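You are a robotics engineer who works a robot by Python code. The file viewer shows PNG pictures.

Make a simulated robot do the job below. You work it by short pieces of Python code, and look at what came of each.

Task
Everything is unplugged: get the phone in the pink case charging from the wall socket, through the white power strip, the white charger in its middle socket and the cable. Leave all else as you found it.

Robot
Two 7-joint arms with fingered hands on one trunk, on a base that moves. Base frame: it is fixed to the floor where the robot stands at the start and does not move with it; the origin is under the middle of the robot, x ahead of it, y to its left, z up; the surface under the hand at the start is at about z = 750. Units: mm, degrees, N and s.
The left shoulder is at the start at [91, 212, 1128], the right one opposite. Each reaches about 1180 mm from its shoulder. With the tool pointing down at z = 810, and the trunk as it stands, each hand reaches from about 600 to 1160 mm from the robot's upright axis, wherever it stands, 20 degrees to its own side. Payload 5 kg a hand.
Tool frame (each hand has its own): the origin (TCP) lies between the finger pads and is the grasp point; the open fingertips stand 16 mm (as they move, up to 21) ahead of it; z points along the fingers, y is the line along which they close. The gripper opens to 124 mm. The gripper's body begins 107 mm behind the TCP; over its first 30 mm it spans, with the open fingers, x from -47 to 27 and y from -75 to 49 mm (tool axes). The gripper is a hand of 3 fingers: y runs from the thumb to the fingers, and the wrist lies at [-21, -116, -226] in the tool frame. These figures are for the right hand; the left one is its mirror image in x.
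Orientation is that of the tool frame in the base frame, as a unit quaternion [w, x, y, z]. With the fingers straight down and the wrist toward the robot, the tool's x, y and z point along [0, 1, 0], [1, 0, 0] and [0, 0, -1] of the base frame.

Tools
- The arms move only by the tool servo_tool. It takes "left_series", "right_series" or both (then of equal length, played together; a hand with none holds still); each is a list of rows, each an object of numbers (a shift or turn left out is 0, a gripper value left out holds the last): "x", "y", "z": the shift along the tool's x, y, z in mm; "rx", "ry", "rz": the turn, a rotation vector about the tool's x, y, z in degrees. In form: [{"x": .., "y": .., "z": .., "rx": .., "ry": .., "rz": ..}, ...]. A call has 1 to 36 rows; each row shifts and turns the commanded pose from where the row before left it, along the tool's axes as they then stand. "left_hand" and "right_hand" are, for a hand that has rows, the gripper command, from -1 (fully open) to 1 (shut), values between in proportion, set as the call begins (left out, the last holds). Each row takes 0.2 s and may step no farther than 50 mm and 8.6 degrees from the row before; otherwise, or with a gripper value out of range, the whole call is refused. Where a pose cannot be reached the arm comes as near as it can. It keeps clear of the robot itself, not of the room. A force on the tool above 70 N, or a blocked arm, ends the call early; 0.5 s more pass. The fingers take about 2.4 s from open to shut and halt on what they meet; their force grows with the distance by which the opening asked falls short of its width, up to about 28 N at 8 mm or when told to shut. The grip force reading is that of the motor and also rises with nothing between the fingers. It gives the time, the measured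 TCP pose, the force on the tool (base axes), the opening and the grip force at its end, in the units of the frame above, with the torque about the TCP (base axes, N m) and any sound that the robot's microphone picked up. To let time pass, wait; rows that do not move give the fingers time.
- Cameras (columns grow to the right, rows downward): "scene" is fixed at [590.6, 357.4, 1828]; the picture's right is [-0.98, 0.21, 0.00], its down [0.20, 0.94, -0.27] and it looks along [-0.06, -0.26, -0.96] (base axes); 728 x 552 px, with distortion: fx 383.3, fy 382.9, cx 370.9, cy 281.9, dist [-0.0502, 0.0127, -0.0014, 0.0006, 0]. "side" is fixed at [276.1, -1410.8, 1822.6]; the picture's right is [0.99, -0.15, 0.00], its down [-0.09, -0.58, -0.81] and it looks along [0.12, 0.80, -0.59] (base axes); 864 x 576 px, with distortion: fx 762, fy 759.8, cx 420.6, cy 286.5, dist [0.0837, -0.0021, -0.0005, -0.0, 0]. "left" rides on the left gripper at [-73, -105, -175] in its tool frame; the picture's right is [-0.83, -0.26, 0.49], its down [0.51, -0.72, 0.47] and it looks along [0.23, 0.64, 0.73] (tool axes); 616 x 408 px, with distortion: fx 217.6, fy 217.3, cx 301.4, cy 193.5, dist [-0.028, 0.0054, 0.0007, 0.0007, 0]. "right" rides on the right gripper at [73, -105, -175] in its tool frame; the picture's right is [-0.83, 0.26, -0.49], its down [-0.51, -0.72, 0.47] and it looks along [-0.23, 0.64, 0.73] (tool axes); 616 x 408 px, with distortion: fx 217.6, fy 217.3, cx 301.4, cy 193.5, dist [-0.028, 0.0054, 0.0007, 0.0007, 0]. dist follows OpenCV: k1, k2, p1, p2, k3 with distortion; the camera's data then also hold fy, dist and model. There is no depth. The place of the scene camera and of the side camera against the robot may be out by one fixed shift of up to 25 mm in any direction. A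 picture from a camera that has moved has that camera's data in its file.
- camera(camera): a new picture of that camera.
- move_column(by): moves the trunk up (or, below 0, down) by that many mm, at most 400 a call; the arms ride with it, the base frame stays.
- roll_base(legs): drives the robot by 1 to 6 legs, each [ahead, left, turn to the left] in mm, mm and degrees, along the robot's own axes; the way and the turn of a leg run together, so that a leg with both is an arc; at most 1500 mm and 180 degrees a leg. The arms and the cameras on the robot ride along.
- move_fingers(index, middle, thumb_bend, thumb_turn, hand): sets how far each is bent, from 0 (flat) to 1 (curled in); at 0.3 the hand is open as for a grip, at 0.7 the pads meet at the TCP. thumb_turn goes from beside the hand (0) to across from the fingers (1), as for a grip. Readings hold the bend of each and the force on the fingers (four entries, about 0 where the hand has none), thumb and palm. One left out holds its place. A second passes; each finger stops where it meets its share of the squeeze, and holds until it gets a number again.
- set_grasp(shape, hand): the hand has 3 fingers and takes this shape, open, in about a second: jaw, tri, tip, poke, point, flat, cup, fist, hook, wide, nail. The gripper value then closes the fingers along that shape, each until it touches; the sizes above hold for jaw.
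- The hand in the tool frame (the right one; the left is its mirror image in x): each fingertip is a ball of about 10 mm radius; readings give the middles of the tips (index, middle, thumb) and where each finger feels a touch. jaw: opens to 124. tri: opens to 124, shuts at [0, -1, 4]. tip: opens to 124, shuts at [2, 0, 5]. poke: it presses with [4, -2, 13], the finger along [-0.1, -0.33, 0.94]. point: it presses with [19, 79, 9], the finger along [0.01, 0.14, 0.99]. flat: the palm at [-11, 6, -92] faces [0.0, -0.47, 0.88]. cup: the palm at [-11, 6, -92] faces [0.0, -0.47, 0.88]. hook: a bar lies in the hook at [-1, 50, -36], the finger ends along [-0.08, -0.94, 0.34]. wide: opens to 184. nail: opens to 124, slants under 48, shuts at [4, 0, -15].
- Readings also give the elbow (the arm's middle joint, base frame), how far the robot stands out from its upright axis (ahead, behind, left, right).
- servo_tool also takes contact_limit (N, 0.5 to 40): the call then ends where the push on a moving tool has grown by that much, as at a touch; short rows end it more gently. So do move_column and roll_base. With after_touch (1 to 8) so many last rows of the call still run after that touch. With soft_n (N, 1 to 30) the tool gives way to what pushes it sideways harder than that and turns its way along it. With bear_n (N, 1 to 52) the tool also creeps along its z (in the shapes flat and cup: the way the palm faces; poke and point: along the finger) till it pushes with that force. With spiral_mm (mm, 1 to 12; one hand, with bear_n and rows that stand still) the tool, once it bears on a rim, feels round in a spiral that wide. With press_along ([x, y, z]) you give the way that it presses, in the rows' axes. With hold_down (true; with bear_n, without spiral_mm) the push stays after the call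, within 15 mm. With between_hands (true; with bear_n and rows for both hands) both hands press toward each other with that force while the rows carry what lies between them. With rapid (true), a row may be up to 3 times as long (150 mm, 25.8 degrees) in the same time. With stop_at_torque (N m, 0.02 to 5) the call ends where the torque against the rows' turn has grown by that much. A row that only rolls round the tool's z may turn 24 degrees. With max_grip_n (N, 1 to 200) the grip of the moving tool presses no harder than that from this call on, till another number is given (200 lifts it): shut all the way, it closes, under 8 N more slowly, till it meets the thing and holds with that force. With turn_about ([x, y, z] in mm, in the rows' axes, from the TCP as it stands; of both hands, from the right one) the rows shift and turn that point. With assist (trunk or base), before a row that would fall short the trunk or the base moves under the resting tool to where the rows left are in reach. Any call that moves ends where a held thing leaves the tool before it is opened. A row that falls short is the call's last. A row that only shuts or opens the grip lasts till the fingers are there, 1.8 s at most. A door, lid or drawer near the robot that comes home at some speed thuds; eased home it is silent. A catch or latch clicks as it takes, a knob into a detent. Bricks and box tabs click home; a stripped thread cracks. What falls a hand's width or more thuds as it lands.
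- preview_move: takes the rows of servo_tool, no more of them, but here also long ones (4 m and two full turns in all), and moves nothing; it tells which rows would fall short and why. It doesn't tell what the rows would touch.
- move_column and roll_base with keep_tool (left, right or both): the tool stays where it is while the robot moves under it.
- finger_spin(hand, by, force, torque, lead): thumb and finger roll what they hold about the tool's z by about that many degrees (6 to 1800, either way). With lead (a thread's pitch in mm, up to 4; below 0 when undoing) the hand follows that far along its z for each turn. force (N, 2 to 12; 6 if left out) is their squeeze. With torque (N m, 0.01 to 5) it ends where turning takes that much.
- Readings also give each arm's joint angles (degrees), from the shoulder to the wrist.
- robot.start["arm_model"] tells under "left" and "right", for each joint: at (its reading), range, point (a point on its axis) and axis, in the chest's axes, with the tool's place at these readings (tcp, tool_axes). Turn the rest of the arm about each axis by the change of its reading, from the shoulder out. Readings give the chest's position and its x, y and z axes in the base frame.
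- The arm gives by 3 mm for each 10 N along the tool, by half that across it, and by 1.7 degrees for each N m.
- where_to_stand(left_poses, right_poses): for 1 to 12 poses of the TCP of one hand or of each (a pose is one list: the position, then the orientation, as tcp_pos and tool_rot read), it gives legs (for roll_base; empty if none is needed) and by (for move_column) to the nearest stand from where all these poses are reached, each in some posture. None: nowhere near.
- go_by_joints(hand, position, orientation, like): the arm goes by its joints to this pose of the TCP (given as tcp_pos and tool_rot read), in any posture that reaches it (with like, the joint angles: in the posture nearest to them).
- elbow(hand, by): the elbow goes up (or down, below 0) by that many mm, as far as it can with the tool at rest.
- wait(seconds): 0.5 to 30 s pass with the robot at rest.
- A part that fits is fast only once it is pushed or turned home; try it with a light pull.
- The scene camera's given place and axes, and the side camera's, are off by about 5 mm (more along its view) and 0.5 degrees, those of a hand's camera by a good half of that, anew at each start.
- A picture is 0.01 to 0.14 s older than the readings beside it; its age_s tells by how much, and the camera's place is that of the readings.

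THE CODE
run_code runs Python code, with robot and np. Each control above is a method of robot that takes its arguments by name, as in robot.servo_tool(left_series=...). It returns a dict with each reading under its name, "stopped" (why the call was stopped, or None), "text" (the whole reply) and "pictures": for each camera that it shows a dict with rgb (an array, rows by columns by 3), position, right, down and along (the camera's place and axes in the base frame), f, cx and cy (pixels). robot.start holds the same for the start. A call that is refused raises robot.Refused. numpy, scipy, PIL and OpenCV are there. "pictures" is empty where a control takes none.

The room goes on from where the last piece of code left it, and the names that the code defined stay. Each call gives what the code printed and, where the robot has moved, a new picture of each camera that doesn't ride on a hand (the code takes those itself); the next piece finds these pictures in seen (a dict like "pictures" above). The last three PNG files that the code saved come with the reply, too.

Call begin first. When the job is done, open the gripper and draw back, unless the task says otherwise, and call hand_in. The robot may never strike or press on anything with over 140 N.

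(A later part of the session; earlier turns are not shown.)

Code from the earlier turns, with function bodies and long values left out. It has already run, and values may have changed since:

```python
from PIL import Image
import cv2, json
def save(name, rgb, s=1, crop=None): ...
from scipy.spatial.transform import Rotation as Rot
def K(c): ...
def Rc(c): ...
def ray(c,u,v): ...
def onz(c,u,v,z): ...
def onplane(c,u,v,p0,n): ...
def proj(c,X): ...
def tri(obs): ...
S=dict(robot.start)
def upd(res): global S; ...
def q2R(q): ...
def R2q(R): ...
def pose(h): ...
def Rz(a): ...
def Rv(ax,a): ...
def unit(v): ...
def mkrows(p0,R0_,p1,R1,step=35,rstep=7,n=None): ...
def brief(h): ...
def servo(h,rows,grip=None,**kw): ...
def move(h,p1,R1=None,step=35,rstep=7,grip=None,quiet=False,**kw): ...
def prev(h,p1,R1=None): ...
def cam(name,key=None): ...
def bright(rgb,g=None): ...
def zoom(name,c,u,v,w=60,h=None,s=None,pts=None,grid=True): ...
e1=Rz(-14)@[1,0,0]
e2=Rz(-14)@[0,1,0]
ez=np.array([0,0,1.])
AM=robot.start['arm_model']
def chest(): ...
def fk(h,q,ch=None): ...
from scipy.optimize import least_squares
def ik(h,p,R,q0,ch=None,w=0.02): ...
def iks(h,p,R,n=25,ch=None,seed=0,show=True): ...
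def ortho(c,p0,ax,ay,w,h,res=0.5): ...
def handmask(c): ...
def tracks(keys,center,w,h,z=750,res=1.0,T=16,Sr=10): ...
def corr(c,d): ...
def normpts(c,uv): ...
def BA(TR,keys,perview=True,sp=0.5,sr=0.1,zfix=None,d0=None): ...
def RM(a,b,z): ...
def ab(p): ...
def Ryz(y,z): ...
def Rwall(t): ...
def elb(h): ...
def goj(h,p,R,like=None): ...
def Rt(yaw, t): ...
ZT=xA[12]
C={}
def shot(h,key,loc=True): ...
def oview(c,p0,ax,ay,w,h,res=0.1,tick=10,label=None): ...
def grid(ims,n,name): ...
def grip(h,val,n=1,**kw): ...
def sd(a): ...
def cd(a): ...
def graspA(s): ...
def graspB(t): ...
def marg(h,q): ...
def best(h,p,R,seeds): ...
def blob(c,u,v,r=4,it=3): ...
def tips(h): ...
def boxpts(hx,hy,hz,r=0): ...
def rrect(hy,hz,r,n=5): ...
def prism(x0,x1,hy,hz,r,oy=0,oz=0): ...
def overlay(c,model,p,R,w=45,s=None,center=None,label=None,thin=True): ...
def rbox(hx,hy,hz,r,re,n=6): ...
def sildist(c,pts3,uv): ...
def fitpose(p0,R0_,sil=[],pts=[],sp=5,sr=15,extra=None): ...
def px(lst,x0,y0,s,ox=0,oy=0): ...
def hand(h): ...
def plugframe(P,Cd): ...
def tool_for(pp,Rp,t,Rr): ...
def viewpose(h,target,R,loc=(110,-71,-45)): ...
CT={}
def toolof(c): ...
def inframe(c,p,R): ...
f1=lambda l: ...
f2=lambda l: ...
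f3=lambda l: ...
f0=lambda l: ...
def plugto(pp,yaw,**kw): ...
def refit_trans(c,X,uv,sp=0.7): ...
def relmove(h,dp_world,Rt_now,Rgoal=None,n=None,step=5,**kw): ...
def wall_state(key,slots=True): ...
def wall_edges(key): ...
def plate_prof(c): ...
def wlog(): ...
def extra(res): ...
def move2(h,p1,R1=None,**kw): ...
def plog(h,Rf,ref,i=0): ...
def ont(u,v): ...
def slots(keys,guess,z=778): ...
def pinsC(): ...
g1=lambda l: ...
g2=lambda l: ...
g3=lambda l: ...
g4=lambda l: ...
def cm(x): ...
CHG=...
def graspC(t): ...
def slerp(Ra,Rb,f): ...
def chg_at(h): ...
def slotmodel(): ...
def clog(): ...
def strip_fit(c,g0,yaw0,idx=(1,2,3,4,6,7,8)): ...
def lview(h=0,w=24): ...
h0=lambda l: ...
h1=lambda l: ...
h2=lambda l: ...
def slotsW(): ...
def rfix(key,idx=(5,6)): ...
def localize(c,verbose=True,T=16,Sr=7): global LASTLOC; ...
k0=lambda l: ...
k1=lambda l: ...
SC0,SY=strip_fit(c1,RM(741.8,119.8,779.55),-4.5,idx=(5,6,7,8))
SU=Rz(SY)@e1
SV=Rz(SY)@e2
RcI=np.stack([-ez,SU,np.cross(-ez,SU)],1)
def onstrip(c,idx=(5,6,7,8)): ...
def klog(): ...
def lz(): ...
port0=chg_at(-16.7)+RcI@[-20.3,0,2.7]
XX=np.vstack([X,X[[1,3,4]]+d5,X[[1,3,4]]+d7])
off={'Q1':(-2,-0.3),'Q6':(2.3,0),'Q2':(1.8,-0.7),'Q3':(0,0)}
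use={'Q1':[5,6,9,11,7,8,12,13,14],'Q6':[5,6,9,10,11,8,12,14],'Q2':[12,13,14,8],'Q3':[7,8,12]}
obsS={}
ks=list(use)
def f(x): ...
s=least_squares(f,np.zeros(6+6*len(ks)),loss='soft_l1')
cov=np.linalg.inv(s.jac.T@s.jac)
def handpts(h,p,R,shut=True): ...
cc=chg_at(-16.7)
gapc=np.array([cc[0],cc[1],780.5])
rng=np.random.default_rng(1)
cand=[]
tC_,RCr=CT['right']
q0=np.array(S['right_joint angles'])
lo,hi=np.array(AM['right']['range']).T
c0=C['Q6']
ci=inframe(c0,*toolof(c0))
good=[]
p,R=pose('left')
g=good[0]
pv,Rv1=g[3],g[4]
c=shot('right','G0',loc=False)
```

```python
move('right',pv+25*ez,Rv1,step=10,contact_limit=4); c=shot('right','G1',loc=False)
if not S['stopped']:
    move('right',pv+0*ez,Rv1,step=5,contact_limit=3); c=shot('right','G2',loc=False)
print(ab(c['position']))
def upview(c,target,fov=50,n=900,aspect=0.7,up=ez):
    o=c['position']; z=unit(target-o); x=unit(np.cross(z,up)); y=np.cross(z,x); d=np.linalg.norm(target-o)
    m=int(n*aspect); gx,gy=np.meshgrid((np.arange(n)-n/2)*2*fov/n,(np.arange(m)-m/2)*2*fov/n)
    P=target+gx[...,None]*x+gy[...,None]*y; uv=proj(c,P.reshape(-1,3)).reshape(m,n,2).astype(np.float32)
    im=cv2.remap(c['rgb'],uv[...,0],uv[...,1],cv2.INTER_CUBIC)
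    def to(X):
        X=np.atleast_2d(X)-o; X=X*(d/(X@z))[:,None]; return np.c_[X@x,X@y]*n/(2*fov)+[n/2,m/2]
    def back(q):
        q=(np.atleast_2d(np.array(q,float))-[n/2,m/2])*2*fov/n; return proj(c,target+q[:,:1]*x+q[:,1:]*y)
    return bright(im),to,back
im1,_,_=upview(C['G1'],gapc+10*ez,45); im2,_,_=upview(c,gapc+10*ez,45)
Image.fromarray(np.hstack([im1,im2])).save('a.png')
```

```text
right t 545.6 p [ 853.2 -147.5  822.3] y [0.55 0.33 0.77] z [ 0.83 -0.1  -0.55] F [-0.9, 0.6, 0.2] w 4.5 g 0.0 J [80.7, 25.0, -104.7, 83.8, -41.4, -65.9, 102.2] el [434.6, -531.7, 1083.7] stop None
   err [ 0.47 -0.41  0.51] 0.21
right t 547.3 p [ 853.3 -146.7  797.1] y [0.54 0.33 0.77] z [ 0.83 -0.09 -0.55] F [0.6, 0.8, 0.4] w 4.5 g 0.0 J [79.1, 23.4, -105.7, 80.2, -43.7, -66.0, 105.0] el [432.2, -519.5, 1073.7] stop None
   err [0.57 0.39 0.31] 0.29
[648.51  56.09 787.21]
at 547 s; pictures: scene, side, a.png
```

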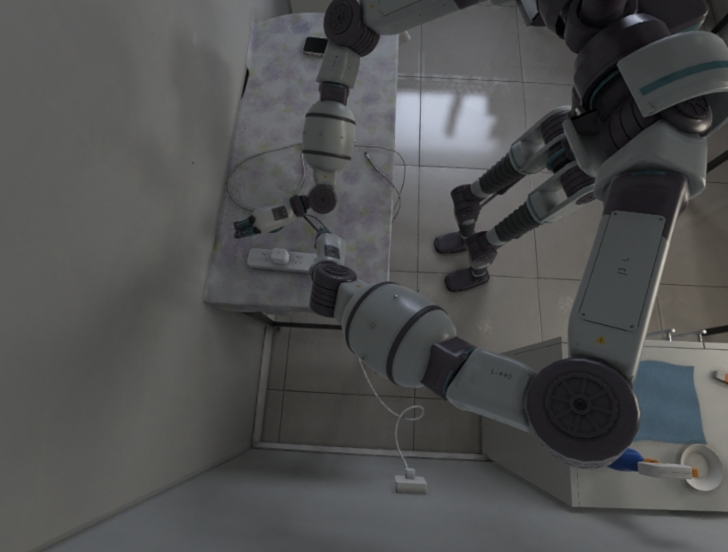

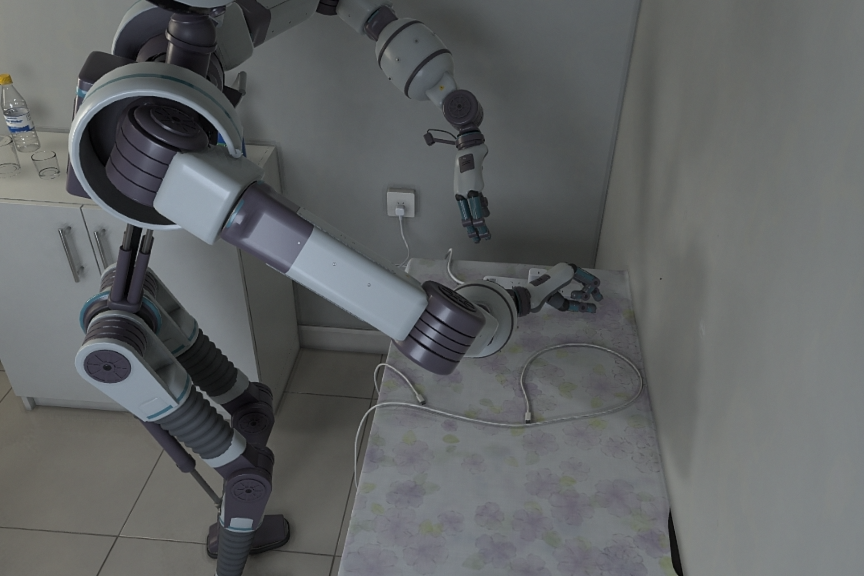

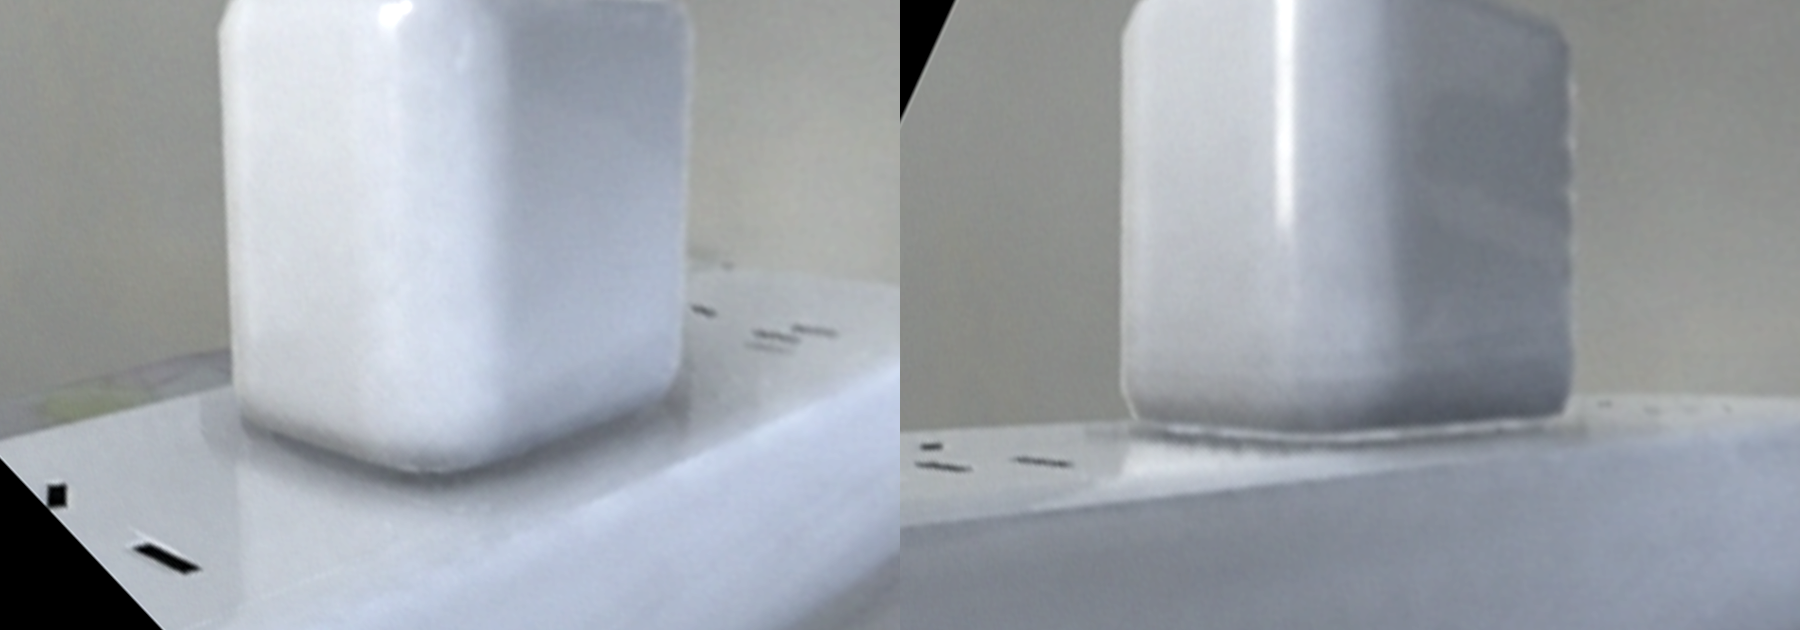

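```python
move('right',pv-6*ez,Rv1,step=3,contact_limit=3); c=shot('right','G3',loc=False); print(ab(c['position']))
im2,to,_=upview(c,gapc+10*ez,38,n=1400,aspect=0.7)
im3=im2.copy()
for part in CHG[:1]:
    for ring in part:
        cv2.polylines(im3,[np.round(to(ring@RcI.T+cc)).astype(np.int32)],True,(255,0,0),1)
Image.fromarray(im2).save('a.png'); Image.fromarray(im3).save('b.png')
move('right',pv+70*ez,Rv1,step=20)
```

```text
right t 548.4 p [ 852.5 -149.   790.8] y [0.54 0.34 0.77] z [ 0.83 -0.1  -0.55] F [0.3, 0.7, 0.2] w 4.5 g 0.0 J [78.7, 23.2, -105.7, 79.4, -43.9, -65.8, 104.9] el [434.6, -516.7, 1070.0] stop None
   err [-0.23 -1.91  0.01] 0.46
[648.48  55.37 781.86]
right t 549.7 p [ 852.3 -145.5  867.6] y [0.55 0.33 0.77] z [ 0.83 -0.1  -0.55] F [0.9, 0.5, 0.4] w 4.5 g 0.1 J [83.1, 26.9, -103.1, 89.1, -38.1, -66.4, 97.8] el [441.7, -545.6, 1102.9] stop None
   err [-0.43  1.59  0.81] 0.29
at 550 s; pictures: scene, side, a.png, b.png
```

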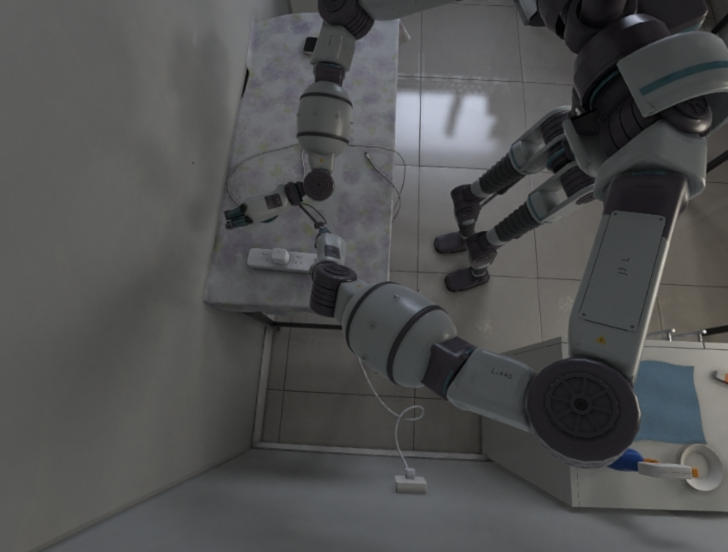

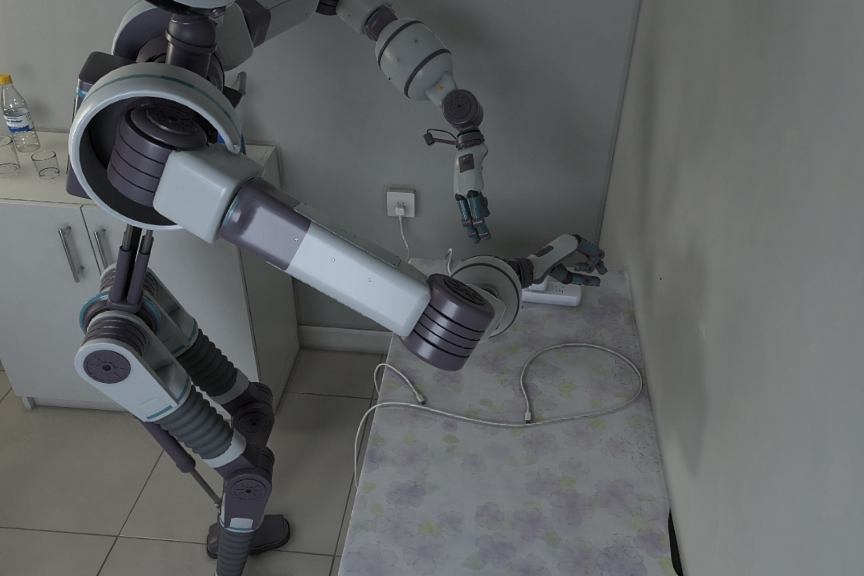

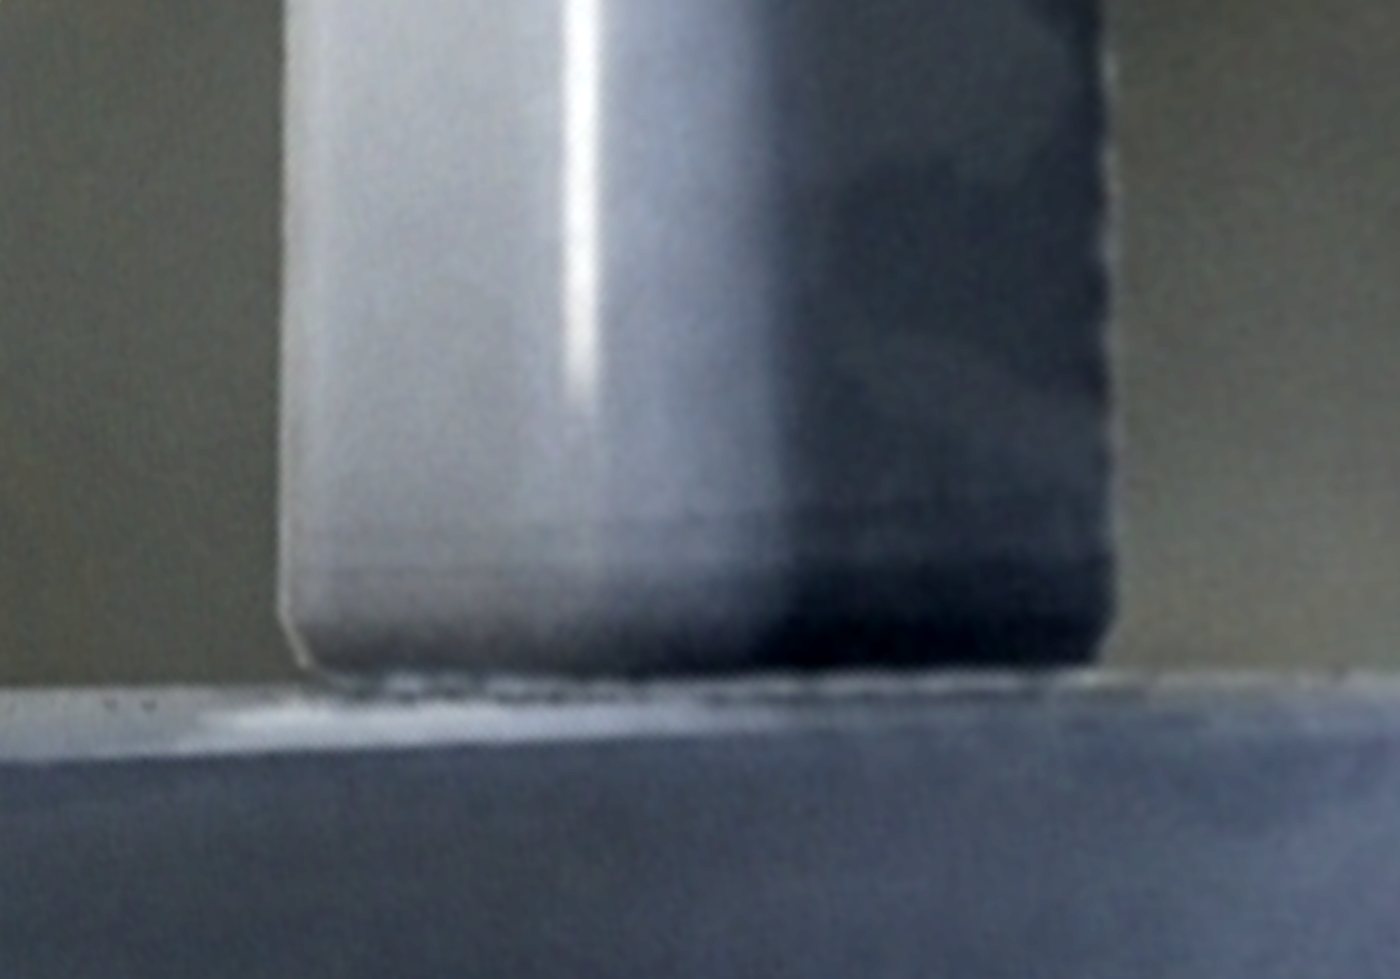

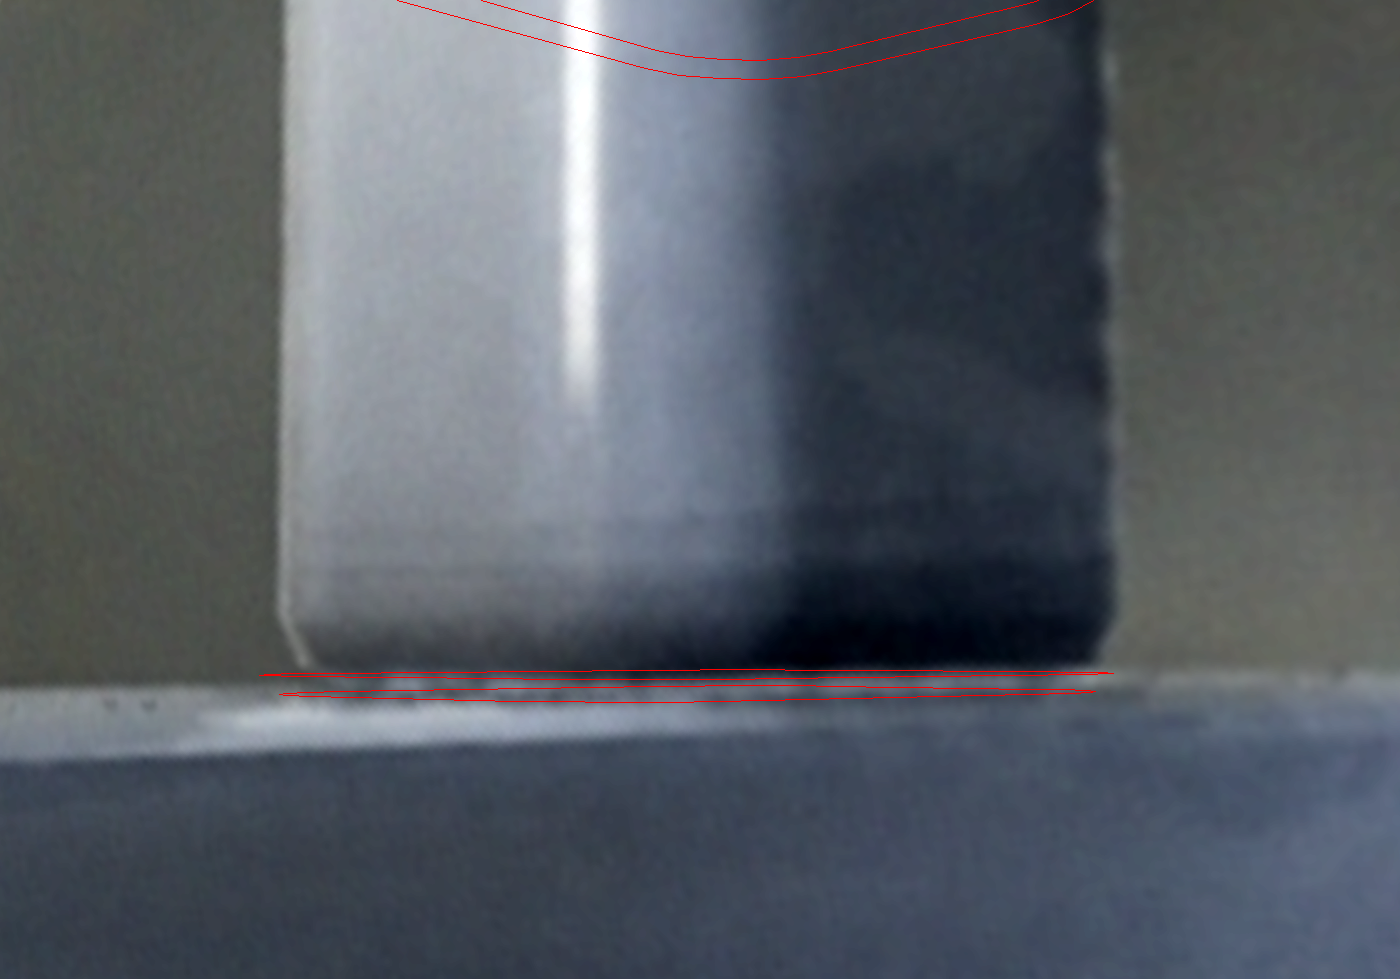

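```python
move('right',RM(720,-120,900),Rt(-14,0)); elb('right')
upd(robot.set_grasp(shape='nail',hand='right')); upd(robot.wait(seconds=1.0))
grip('right',0.6,5); brief('right'); print(S['right_fingertips'],S['right_bend']); p,R=pose('right'); print(tips('right'))
upd(robot.set_grasp(shape='tip',hand='left')); upd(robot.wait(seconds=1.0)); grip('left',0.9,4)
tg=p+R@[4,0,-5]
RL=Rt(-38,58); pL=viewpose('left',tg,RL,(92,-88,-20)); print(ab(pL))
P,r=handpts('left',pL,RL); P2,r2=handpts('right',p,R); print((np.linalg.norm(P[:,None]-P2[None],axis=2)-r[:,None]-r2[None]).min())
print(best('left',pL,RL,[S['left_joint angles']]))
```

```text
right t 552.2 p [ 670.9 -290.6  900.6] y [ 0.97 -0.24 -0.  ] z [-0.  0. -1.] F [0.1, -0.4, 0.1] w 4.5 g 0.0 J [86.7, 47.0, -86.4, 117.2, 32.9, -82.9, 88.2] el [375.7, -685.6, 1174.3] stop None
   err [1.32 0.02 0.6 ] 0.19
   elbow room [ 530.4  -574.34 1174.3 ]
right t 557.1 p [ 670.9 -290.7  900.7] y [ 0.97 -0.24 -0.  ] z [-0.  0. -1.] F [0.2, -0.7, 0.2] w 26.0 g 0.2 J [86.7, 47.0, -86.5, 117.2, 32.9, -82.9, 88.2] el [375.7, -685.6, 1174.3] stop None
[[5.1, 22.9, -13.8], [-12.8, -5.5, -56.6], [3.2, -24.1, -15.8]] [0.72, 0.93, 0.5, 1.0]
[[ 694.39 -291.25  914.43]
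 [ 662.65 -301.82  957.32]
 [ 648.32 -281.81  916.57]]
[816.82 -57.58 969.73]
35.85346975771627
(np.float64(43.83826273656335), array([ 82.4 ,  34.72, -94.11, 100.16, -56.12, -37.09, 122.51]))
at 562 s; pictures: scene, side
```

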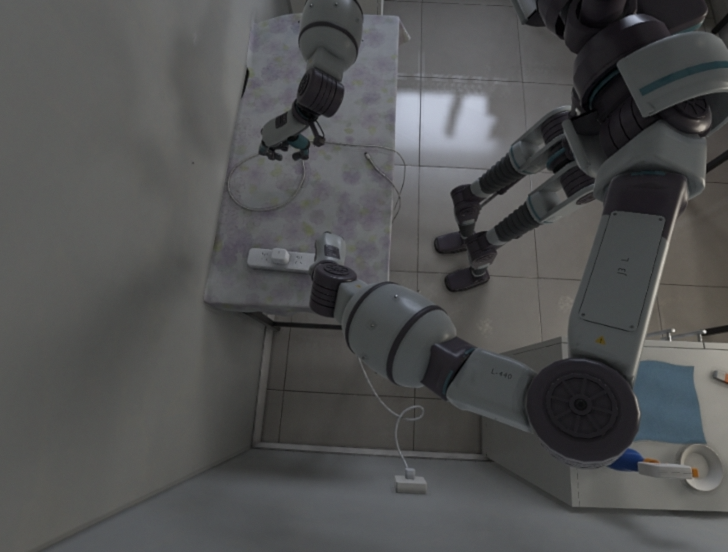

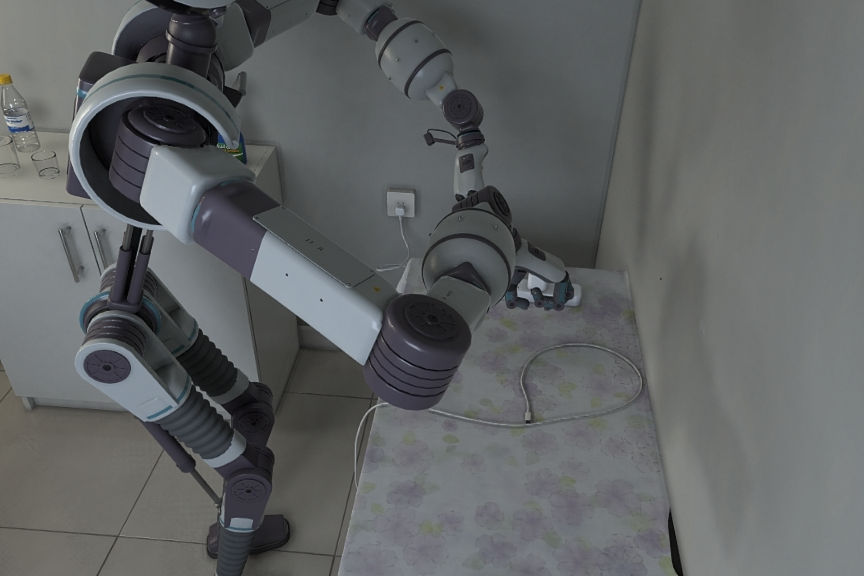

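```python
CI={h:None for h in ['left','right']}
for h in CI:
    c=shot(h,'tmp',loc=False); CI[h]=inframe(c,*toolof(c))
def armpts(h,q,ch=None):
    p,R,pts,_=fk(h,q,ch); P,r=handpts(h,p,R)
    el,wr=pts[3],pts[5]
    P=np.vstack([P,[wr+(el-wr)*t for t in (0.25,0.45,0.65,0.85,1.0)]]); r=np.r_[r,55,72,65,60,70]
    return p,R,P,r
OBST=lambda: (np.array([cc,cc+60*SU-35*ez,cc-60*SU-35*ez,cc-110*SU-35*ez]),np.array([32,30,30,30.]))
def plan_view(h,cp,target,q0=None,other=None,zmin=ZT+15,gap=20,wq=0.04,wc=1.0,umax=235,ntry=1,obst=None,amax=925):
    o='left' if h=='right' else 'right'; ch=chest()
    if other is None:
        _,_,P2,r2=armpts(o,np.array(S[o+'_joint angles']),ch)
    else: P2,r2=other
    Po,ro=OBST() if obst is None else obst
    P2=np.vstack([P2,Po]); r2=np.r_[r2,ro]
    lo,hi=np.array(AM[h]['range']).T
    q0=np.array(S[h+'_joint angles'] if q0 is None else q0,float); ci=CI[h]; Rci=Rc(ci)
    def f(q):
        p,R,P,r=armpts(h,q,ch); cpos=p+R@ci['position']
        y=Rci.T@(R.T@(target-cpos)); y=y/np.linalg.norm(y); sx=1 if h=='right' else -1
        au=np.degrees(np.arctan2(sx*y[0],y[2])); av=np.degrees(np.arcsin(y[1]))
        D=np.linalg.norm(P[:,None]-P2[None],axis=2)-r[:,None]-r2[None]
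        return np.r_[wc*(cpos-cp),3*max(0,au-np.degrees(np.arctan((umax-301)/217))),3*max(0,-44-au),3*max(0,abs(av)-27),
                     3*np.maximum(0,gap-D.min(1)),3*np.maximum(0,zmin-(P[:,2]-r)),3*np.maximum(0,P@e1+r-amax),
                     2*np.maximum(0,12-np.minimum(q-lo,hi-q)),wq*(q-q0)]
    out=[]; rng=np.random.default_rng(0)
    for i in range(ntry):
        qs=np.clip(q0+(rng.normal(size=7)*[10,10,20,10,45,30,45] if i else 0),lo+1,hi-1)
        s=least_squares(f,qs,bounds=(lo,hi),max_nfev=80); out.append((s.cost,s.x,s.fun))
    out.sort(key=lambda a:a[0]); cost,q,fun=out[0]
    p,R,P,r=armpts(h,q,ch); D=np.linalg.norm(P[:,None]-P2[None],axis=2)-r[:,None]-r2[None]
    print(h,'cost %.0f'%cost,'camerr',(fun[:3]/wc).round(0),'tcp',ab(p).round(0),'q',q.round(0),'gap %.0f zmin %.0f'%(D.min(),(P[:,2]-r).min()),'el',ab(P[-1]).round(0),'uv',proj(ci,R.T@(target-p)).round(0))
    return p,R,q
def pathgap(h,p1,R1,n=10,p0=None,R0=None):
    o='left' if h=='right' else 'right'; _,_,P2,r2=armpts(o,np.array(S[o+'_joint angles']))
    Po,ro=OBST(); P2=np.vstack([P2,Po]); r2=np.r_[r2,ro]
    if p0 is None: p0,R0=pose(h)
    rv=Rot.from_matrix(R0.T@R1).as_rotvec(); out=[]
    for t in np.linspace(0,1,n+1):
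        P,r=handpts(h,p0+(p1-p0)*t,R0@Rot.from_rotvec(rv*t).as_matrix())
        out.append(((np.linalg.norm(P[:,None]-P2[None],axis=2)-r[:,None]-r2[None]).min(),(P[:,2]-r).min(),(P@e1+r).max()))
    out=np.array(out); print('path gap %.0f zmin %.0f amax %.0f rot %.0f'%(out[:,0].min(),out[:,1].min(),out[:,2].max(),np.degrees(np.linalg.norm(rv)))); return out[:,0].min()
p,R=pose('right'); tg=p+R@[4,0,-8]
pL,RL,qL=plan_view('left',tg+85*e2-8*ez,tg,ntry=5); pathgap('left',pL,RL)
```

```text
left cost 7 camerr [-0.  0.  0.] tcp [ 858. -153.  788.] q [ 81.  13. -93.  54. -14.  28. 100.] gap 44 zmin 766 el [ 420.  242. 1083.] uv [506.  44.]
path gap 43 zmin 766 amax 908 rot 68
at 562 s; pictures: none, as the robot has not moved
```

```python
move('right',RM(700,-120,960),Rt(-14,0),quiet=True)
p,R=pose('right'); tg=p+R@[4,0,-8]
pL,RL,qL=plan_view('left',tg+85*e2-8*ez,tg,q0=qL,ntry=3,gap=30); g=pathgap('left',pL,RL)
if g>20:
    move('left',pL,RL); elb('left')
    ims=[]
    for gv in (0.6,0.8,1.0):
        grip('right',gv,5,max_grip_n=10); print(S['right_width'],S['right_fingertips'])
        c=shot('left','N%.1f'%gv,loc=False); im,to,_=upview(c,tg+8*ez,45,n=700,aspect=0.8)
        for t_ in tips('right')[[0,2]]:
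            q=to(t_)[0]; cv2.circle(im,(int(q[0]),int(q[1])),int(10*700/90),(255,0,0),1)
        q=to(pose('right')[0])[0]; cv2.circle(im,(int(q[0]),int(q[1])),3,(0,255,0),-1)
        ims.append(im)
    grid(ims,3,'a.png')
```

```text
left cost 0 camerr [ 0. -0. -0.] tcp [ 820. -182.  862.] q [ 84.  16. -92.  63. -13.  32. 101.] gap 45 zmin 840 el [ 419.  272. 1100.] uv [449.  90.]
path gap 28 zmin 840 amax 872 rot 68
left t 566.1 p [ 750.  -373.3  863.7] y [ 0.44 -0.7   0.57] z [-0.18 -0.69 -0.7 ] F [0.5, 0.1, 0.0] w 9.2 g 0.1 J [85.2, 16.1, -94.4, 63.0, -8.1, 31.9, 97.9] el [478.1, 160.9, 1111.2] stop None
   err [-1.78  2.14  1.36] 0.22
   elbow room [ 424.97  271.78 1111.2 ]
26.0 [[5.1, 22.9, -13.8], [-12.8, -5.5, -56.6], [3.2, -24.1, -15.8]]
13.8 [[5.2, 17.1, -15.5], [-12.8, -5.5, -56.6], [3.6, -17.0, -15.3]]
0.0 [[6.0, 7.1, -14.0], [-13.2, -5.0, -69.2], [2.6, -8.5, -16.6]]
at 571 s; pictures: scene, side
```

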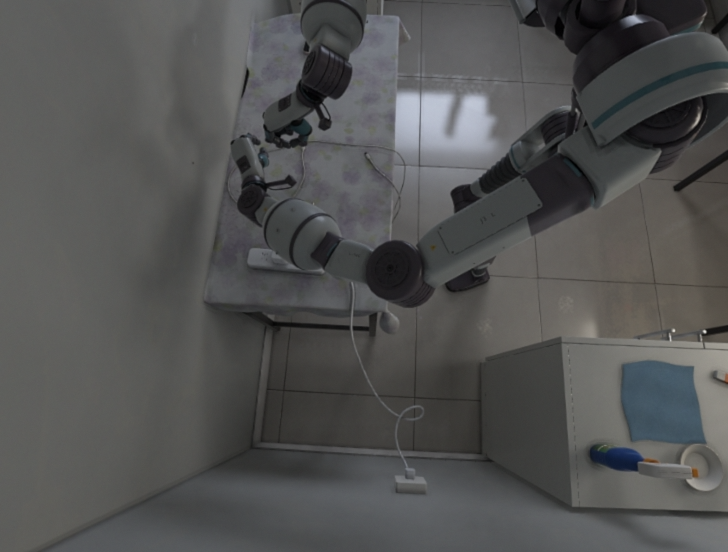

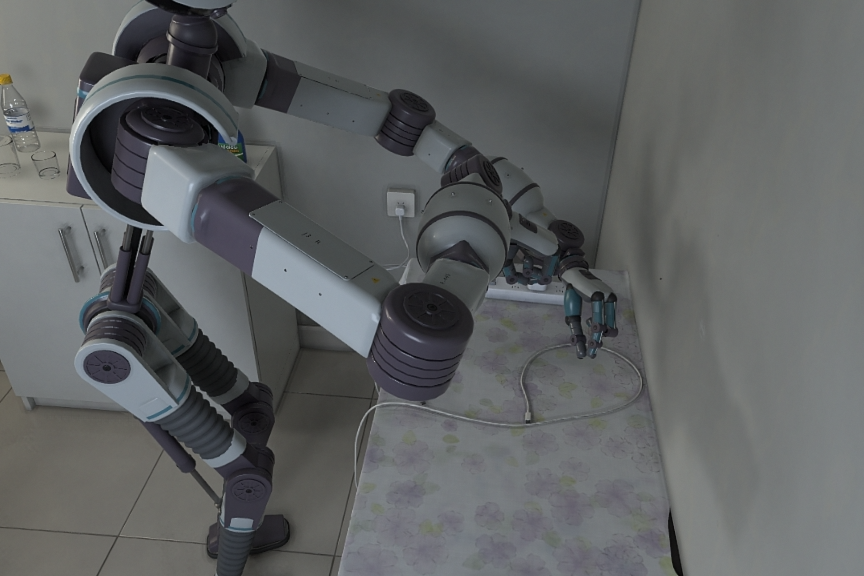

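```python
grid(ims,2,'n1.png')
```

```text
at 571 s; pictures: n1.png
```

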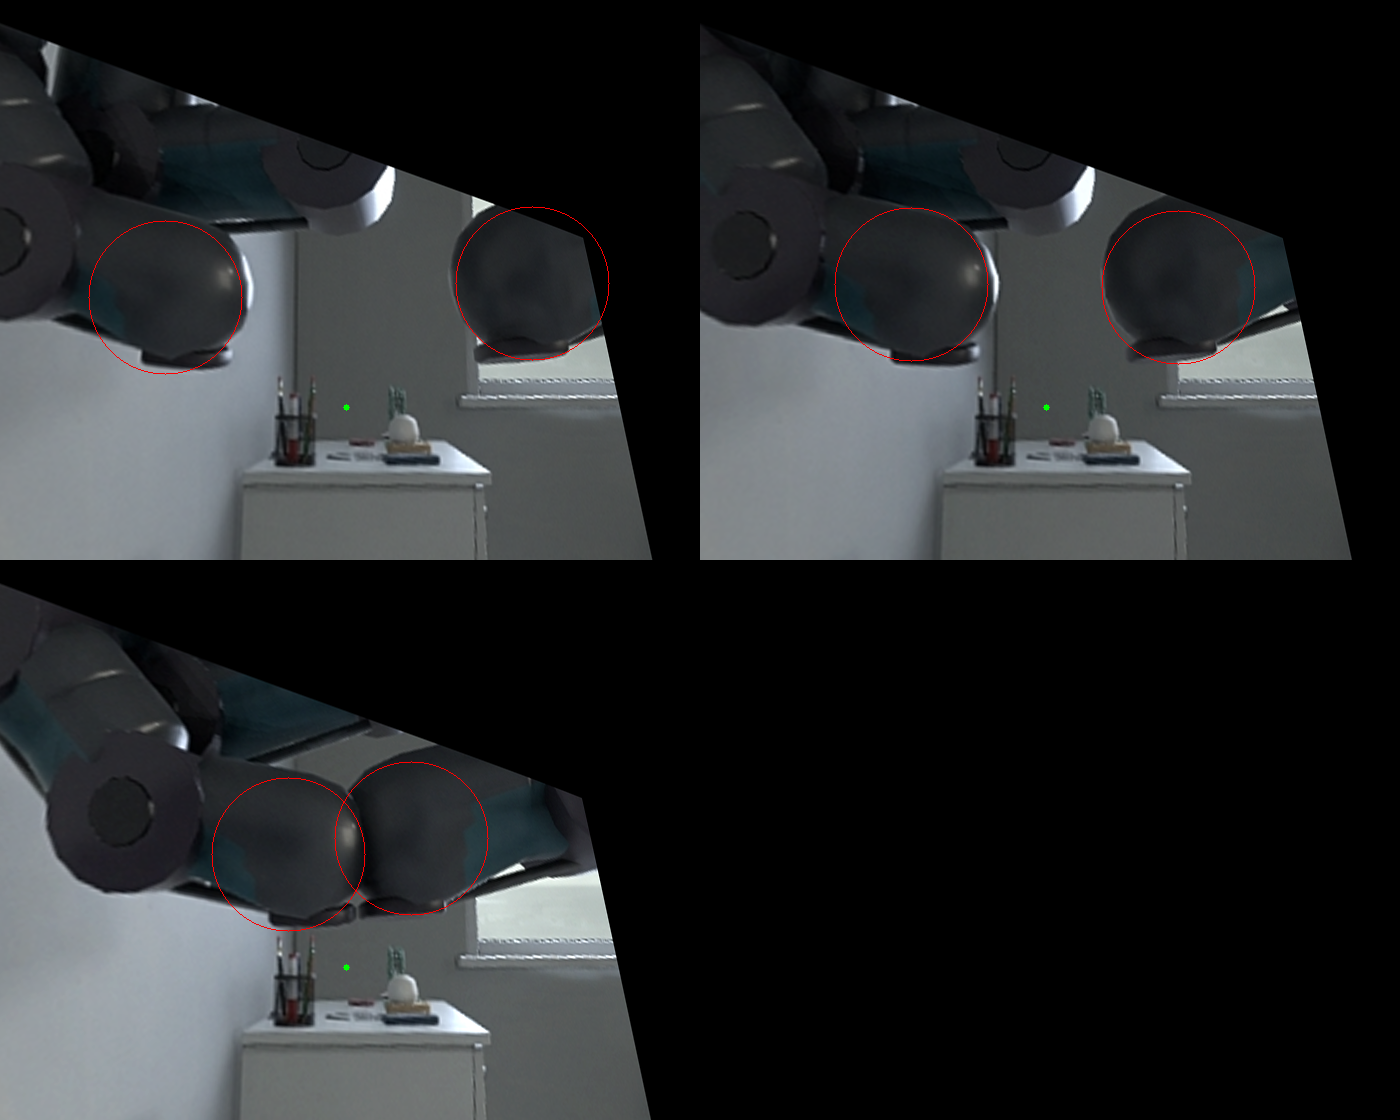

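```python
port=port0+np.array([0.09,-1.73,1.76])
def Rins(h,phi):
    # connector straight down; hand slopes down by phi
    if h=='right': R=np.stack([ez,-SV,SU],1)
    else: R=np.stack([-ez,SV,SU],1)
    return Rv(SV,phi)@R
for h in ['right','left']:
    for phi in (0,12):
        R=Rins(h,phi); print(h,phi,np.linalg.det(R),R[:,2]); o=iks(h,port+14*ez,R,n=14,show=False)
        for m,q,el,wr,i in o[:4]: print('   ',i,'m %.0f'%m,q.round(0),'el',ab(el).round(0),'wr',ab(wr).round(0))
E2=RM(714,-255,ZT+3)
grip('right',0.2,4)
p,R=pose('right'); move('right',RM(640,-400,960),R,quiet=True)
pL,RL,qL=plan_view('left',E2+70*e2-20*e1+95*ez,E2,ntry=4,gap=30,zmin=ZT+25); g=pathgap('left',pL,RL)
```

```text
right 0 0.9999999999999999 [ 0.95 -0.32  0.  ]
    1 m 8 [ 51. -15. -56.  49. 111. 107.  11.] el [ 343. -128.  929.] wr [527. 259. 815.]
    8 m 2 [  49.  -16.  -52.   49.  -73. -105. -170.] el [ 331. -123.  925.] wr [527. 259. 815.]
    7 m 0 [  43.  -23.  -33.   49.  -95.  -95. -171.] el [276. -91. 921.] wr [527. 259. 815.]
    3 m 0 [  43.  -23.  -33.   49.  -95.  -95. -171.] el [276. -91. 921.] wr [527. 259. 815.]
right 12 0.9999999999999997 [ 0.93 -0.31 -0.21]
    1 m 7 [ 50. -14. -54.  58. 118. 108.  -1.] el [ 342. -139.  923.] wr [527. 259. 862.]
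    10 m 0 [ 41. -23. -32.  58.  93.  94.  -4.] el [264. -94. 915.] wr [527. 259. 862.]
    5 m 0 [  92.  -16. -133.   58. -135.  115.   46.] el [ 509.  -80. 1147.] wr [527. 259. 862.]
left 0 0.9999999999999999 [ 0.95 -0.32  0.  ]
    1 m 33 [ 53.  30. -77.  93. 128.  82.  14.] el [218. 334. 949.] wr [508.  28. 815.]
    0 m 32 [ 23.   9. -29.  93. 101.  48.  -2.] el [ 80. 141. 836.] wr [508.  28. 814.]
    10 m 14 [ 17.  -9. -10.  93.  84.  28.  -4.] el [ 67.  -3. 836.] wr [508.  28. 815.]
    9 m 8 [  55.   30.  -80.   93.  -50.  -84. -164.] el [229. 340. 960.] wr [508.  28. 815.]
left 12 0.9999999999999997 [ 0.93 -0.31 -0.21]
    0 m 38 [ 27.  15. -36.  99. 122.  58. -21.] el [ 97. 193. 848.] wr [508.  28. 862.]
    1 m 22 [ 57.  32. -79.  99. 142.  84.   3.] el [231. 355. 973.] wr [508.  28. 862.]
    11 m 16 [ 25.  10. -31.  99. -61. -54. 156.] el [ 85. 158. 839.] wr [509.  28. 862.]
    12 m 7 [ 33.  21. -45.  99. -54. -66. 165.] el [124. 248. 870.] wr [509.  28. 862.]
left cost 2 camerr [-0.  0.  0.] tcp [ 841. -334.  796.] q [ 73.  -0. -80.  51. -29.  28.  71.] gap 132 zmin 774 el [ 418.  129. 1028.] uv [506. 343.]
path gap 88 zmin 774 amax 873 rot 32
at 575 s; pictures: scene, side
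```

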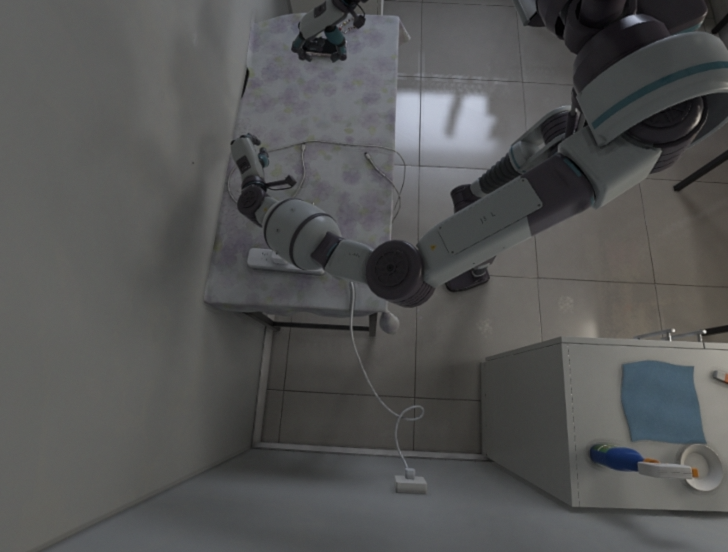

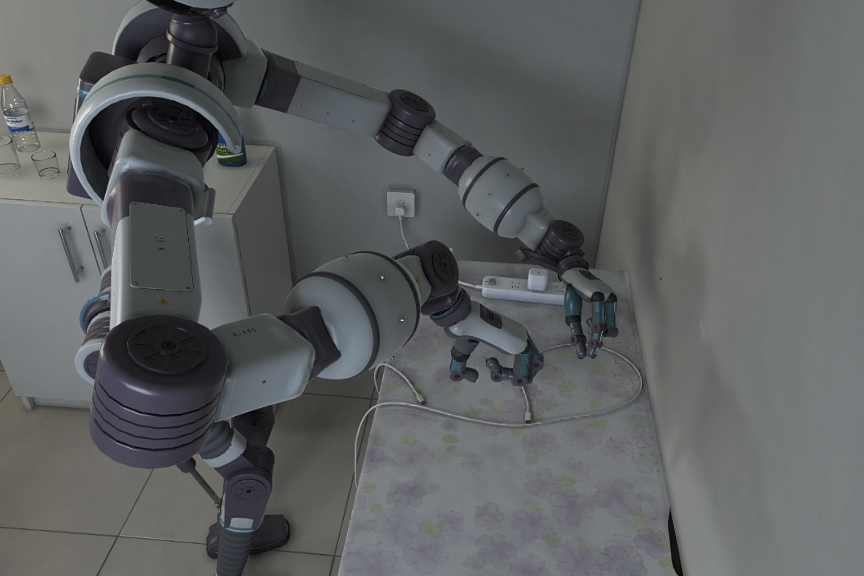

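```python
brief('right')
E1=RM(507,-234,ZT+3)
def Rpick(h,head,phi=0):
    u=cd(head)*e1+sd(head)*e2; x=u if h=='left' else -u
    R=np.stack([x,np.cross(-ez,x),-ez],1)
    return Rv(np.cross(ez,u),-phi)@R
for nm,E,hd in [('E1',E1,-60),('E2',E2,-90)]:
    R=Rpick('left',hd,12); print(nm,R[:,2]@e1,R[:,2]@e2); o=iks('left',E,R,n=14,show=False)
    for m,q,el,wr,i in o[:5]: print('   ',i,'m %.0f'%m,q.round(0),'el',ab(el).round(0),'wr',ab(wr).round(0))
pL,RL,qL=plan_view('left',E1+30*e2-10*e1+110*ez,E1,ntry=4,gap=30,zmin=ZT+25); g=pathgap('left',pL,RL)
```

```text
right t 575.1 p [ 523.8 -543.2  962.7] y [ 0.97 -0.24  0.  ] z [ 0.  0. -1.] F [1.3, -0.3, -0.1] w 49.8 g 0.1 J [83.1, 88.1, -82.2, 135.8, 38.9, -64.2, 75.9] el [99.4, -839.1, 1293.4] stop None
E1 0.10395584540887969 -0.18005680599195537
    11 m 34 [  89.   11. -106.   92.  -73.   58.   82.] el [ 447.  236. 1128.] wr [ 594. -154.  977.]
    12 m 32 [  96.    9. -115.   92.  -64.   50.   78.] el [ 471.  222. 1178.] wr [ 594. -154.  977.]
    0 m 24 [ 102.    5. -123.   92.  -53.   44.   73.] el [ 490.  198. 1226.] wr [ 594. -154.  977.]
    9 m 16 [  50.    6.  -58.   92.   68.  -99. -100.] el [280. 150. 906.] wr [ 594. -154.  977.]
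    1 m 4 [ 116.   -8. -143.   92.  -13.   33.   45.] el [ 513.  103. 1329.] wr [ 594. -154.  977.]
E2 8.205577070832886e-18 -0.2079116908177593
    11 m 3 [  87.  -20. -101.   25.  -68.   96.   27.] el [ 470.  -23. 1135.] wr [ 830. -229.  977.]
    7 m 3 [ 81. -20. -76.  25. -95. 102.  28.] el [ 457.  -28. 1107.] wr [ 830. -229.  977.]
    0 m 1 [  92.  -22. -124.   25.  -44.   91.   24.] el [ 478.  -32. 1161.] wr [ 830. -229.  977.]
    1 m 0 [  93.  -23. -129.   25.  -38.   90.   23.] el [ 479.  -35. 1167.] wr [ 830. -229.  977.]
    9 m 0 [  75.  -23.  -51.   25.   57. -108. -154.] el [ 442.  -44. 1087.] wr [ 830. -229.  977.]
left cost 194 camerr [-1. 16.  4.] tcp [ 556. -382.  795.] q [  87.    8. -110.   91.  -42.   16.   74.] gap 79 zmin 773 el [ 449.  214. 1115.] uv [532. 357.]
path gap 63 zmin 773 amax 872 rot 65
at 575 s; pictures: none, as the robot has not moved
```

```python
p,R=pose('right'); move('right',RM(720,-480,960),Rt(-30,10)); elb('right')
pL,RL,qL=plan_view('left',E1+50*e2-10*e1+115*ez,E1,q0=qL,ntry=2,gap=30,zmin=ZT+25); g=pathgap('left',pL+60*ez,RL)
move('left',pL+60*ez,RL,quiet=True); shot('left','U0',loc=False)
move('left',pL,RL,step=20); shot('left','U1',loc=False)
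pL2,RL2,qL2=plan_view('left',E1+100*e2+30*e1+70*ez,E1,ntry=2,gap=30,zmin=ZT+25); g=pathgap('left',pL2,RL2)
ims=[oview(C[k],E1,e1,-e2,70,70,0.1,label=k) for k in ['U0','U1']]
grid(ims,2,'u1.png'); save('u2.png',bright(C['U1']['rgb']),2)
```

```text
right t 576.6 p [ 580.5 -639.8  961. ] y [ 0.85 -0.49  0.18] z [ 0.15 -0.09 -0.98] F [0.2, 0.3, -0.5] w 49.8 g 0.2 J [80.1, 88.0, -81.2, 127.9, 26.4, -66.2, 89.5] el [95.9, -834.1, 1291.2] stop None
   err [-1.99  0.13  1.  ] 0.19
   elbow room [ 294.84 -786.12 1291.2 ]
left cost 6 camerr [0. 3. 1.] tcp [ 537. -380.  796.] q [  87.    8. -109.   90.  -41.   23.   71.] gap 169 zmin 774 el [ 448.  213. 1111.] uv [511. 346.]
path gap 89 zmin 834 amax 871 rot 70
left t 581.3 p [ 430.4 -497.8  795.6] y [-0.68 -0.62  0.39] z [ 0.03 -0.56 -0.83] F [0.3, -0.3, 0.7] w 9.2 g 0.0 J [88.0, 7.8, -110.3, 90.2, -37.4, 22.3, 68.2] el [490.6, 95.5, 1122.4] stop None
   err [ 1.43  1.2  -0.57] 0.33
left cost 1 camerr [-0. -0.  0.] tcp [ 635. -324.  796.] q [ 78.  16. -99.  91. -45.  13.  53.] gap 163 zmin 774 el [ 394.  269. 1058.] uv [461. 100.]
path gap 169 zmin 774 amax 657 rot 23
at 581 s; pictures: scene, side, u1.png, u2.png
```

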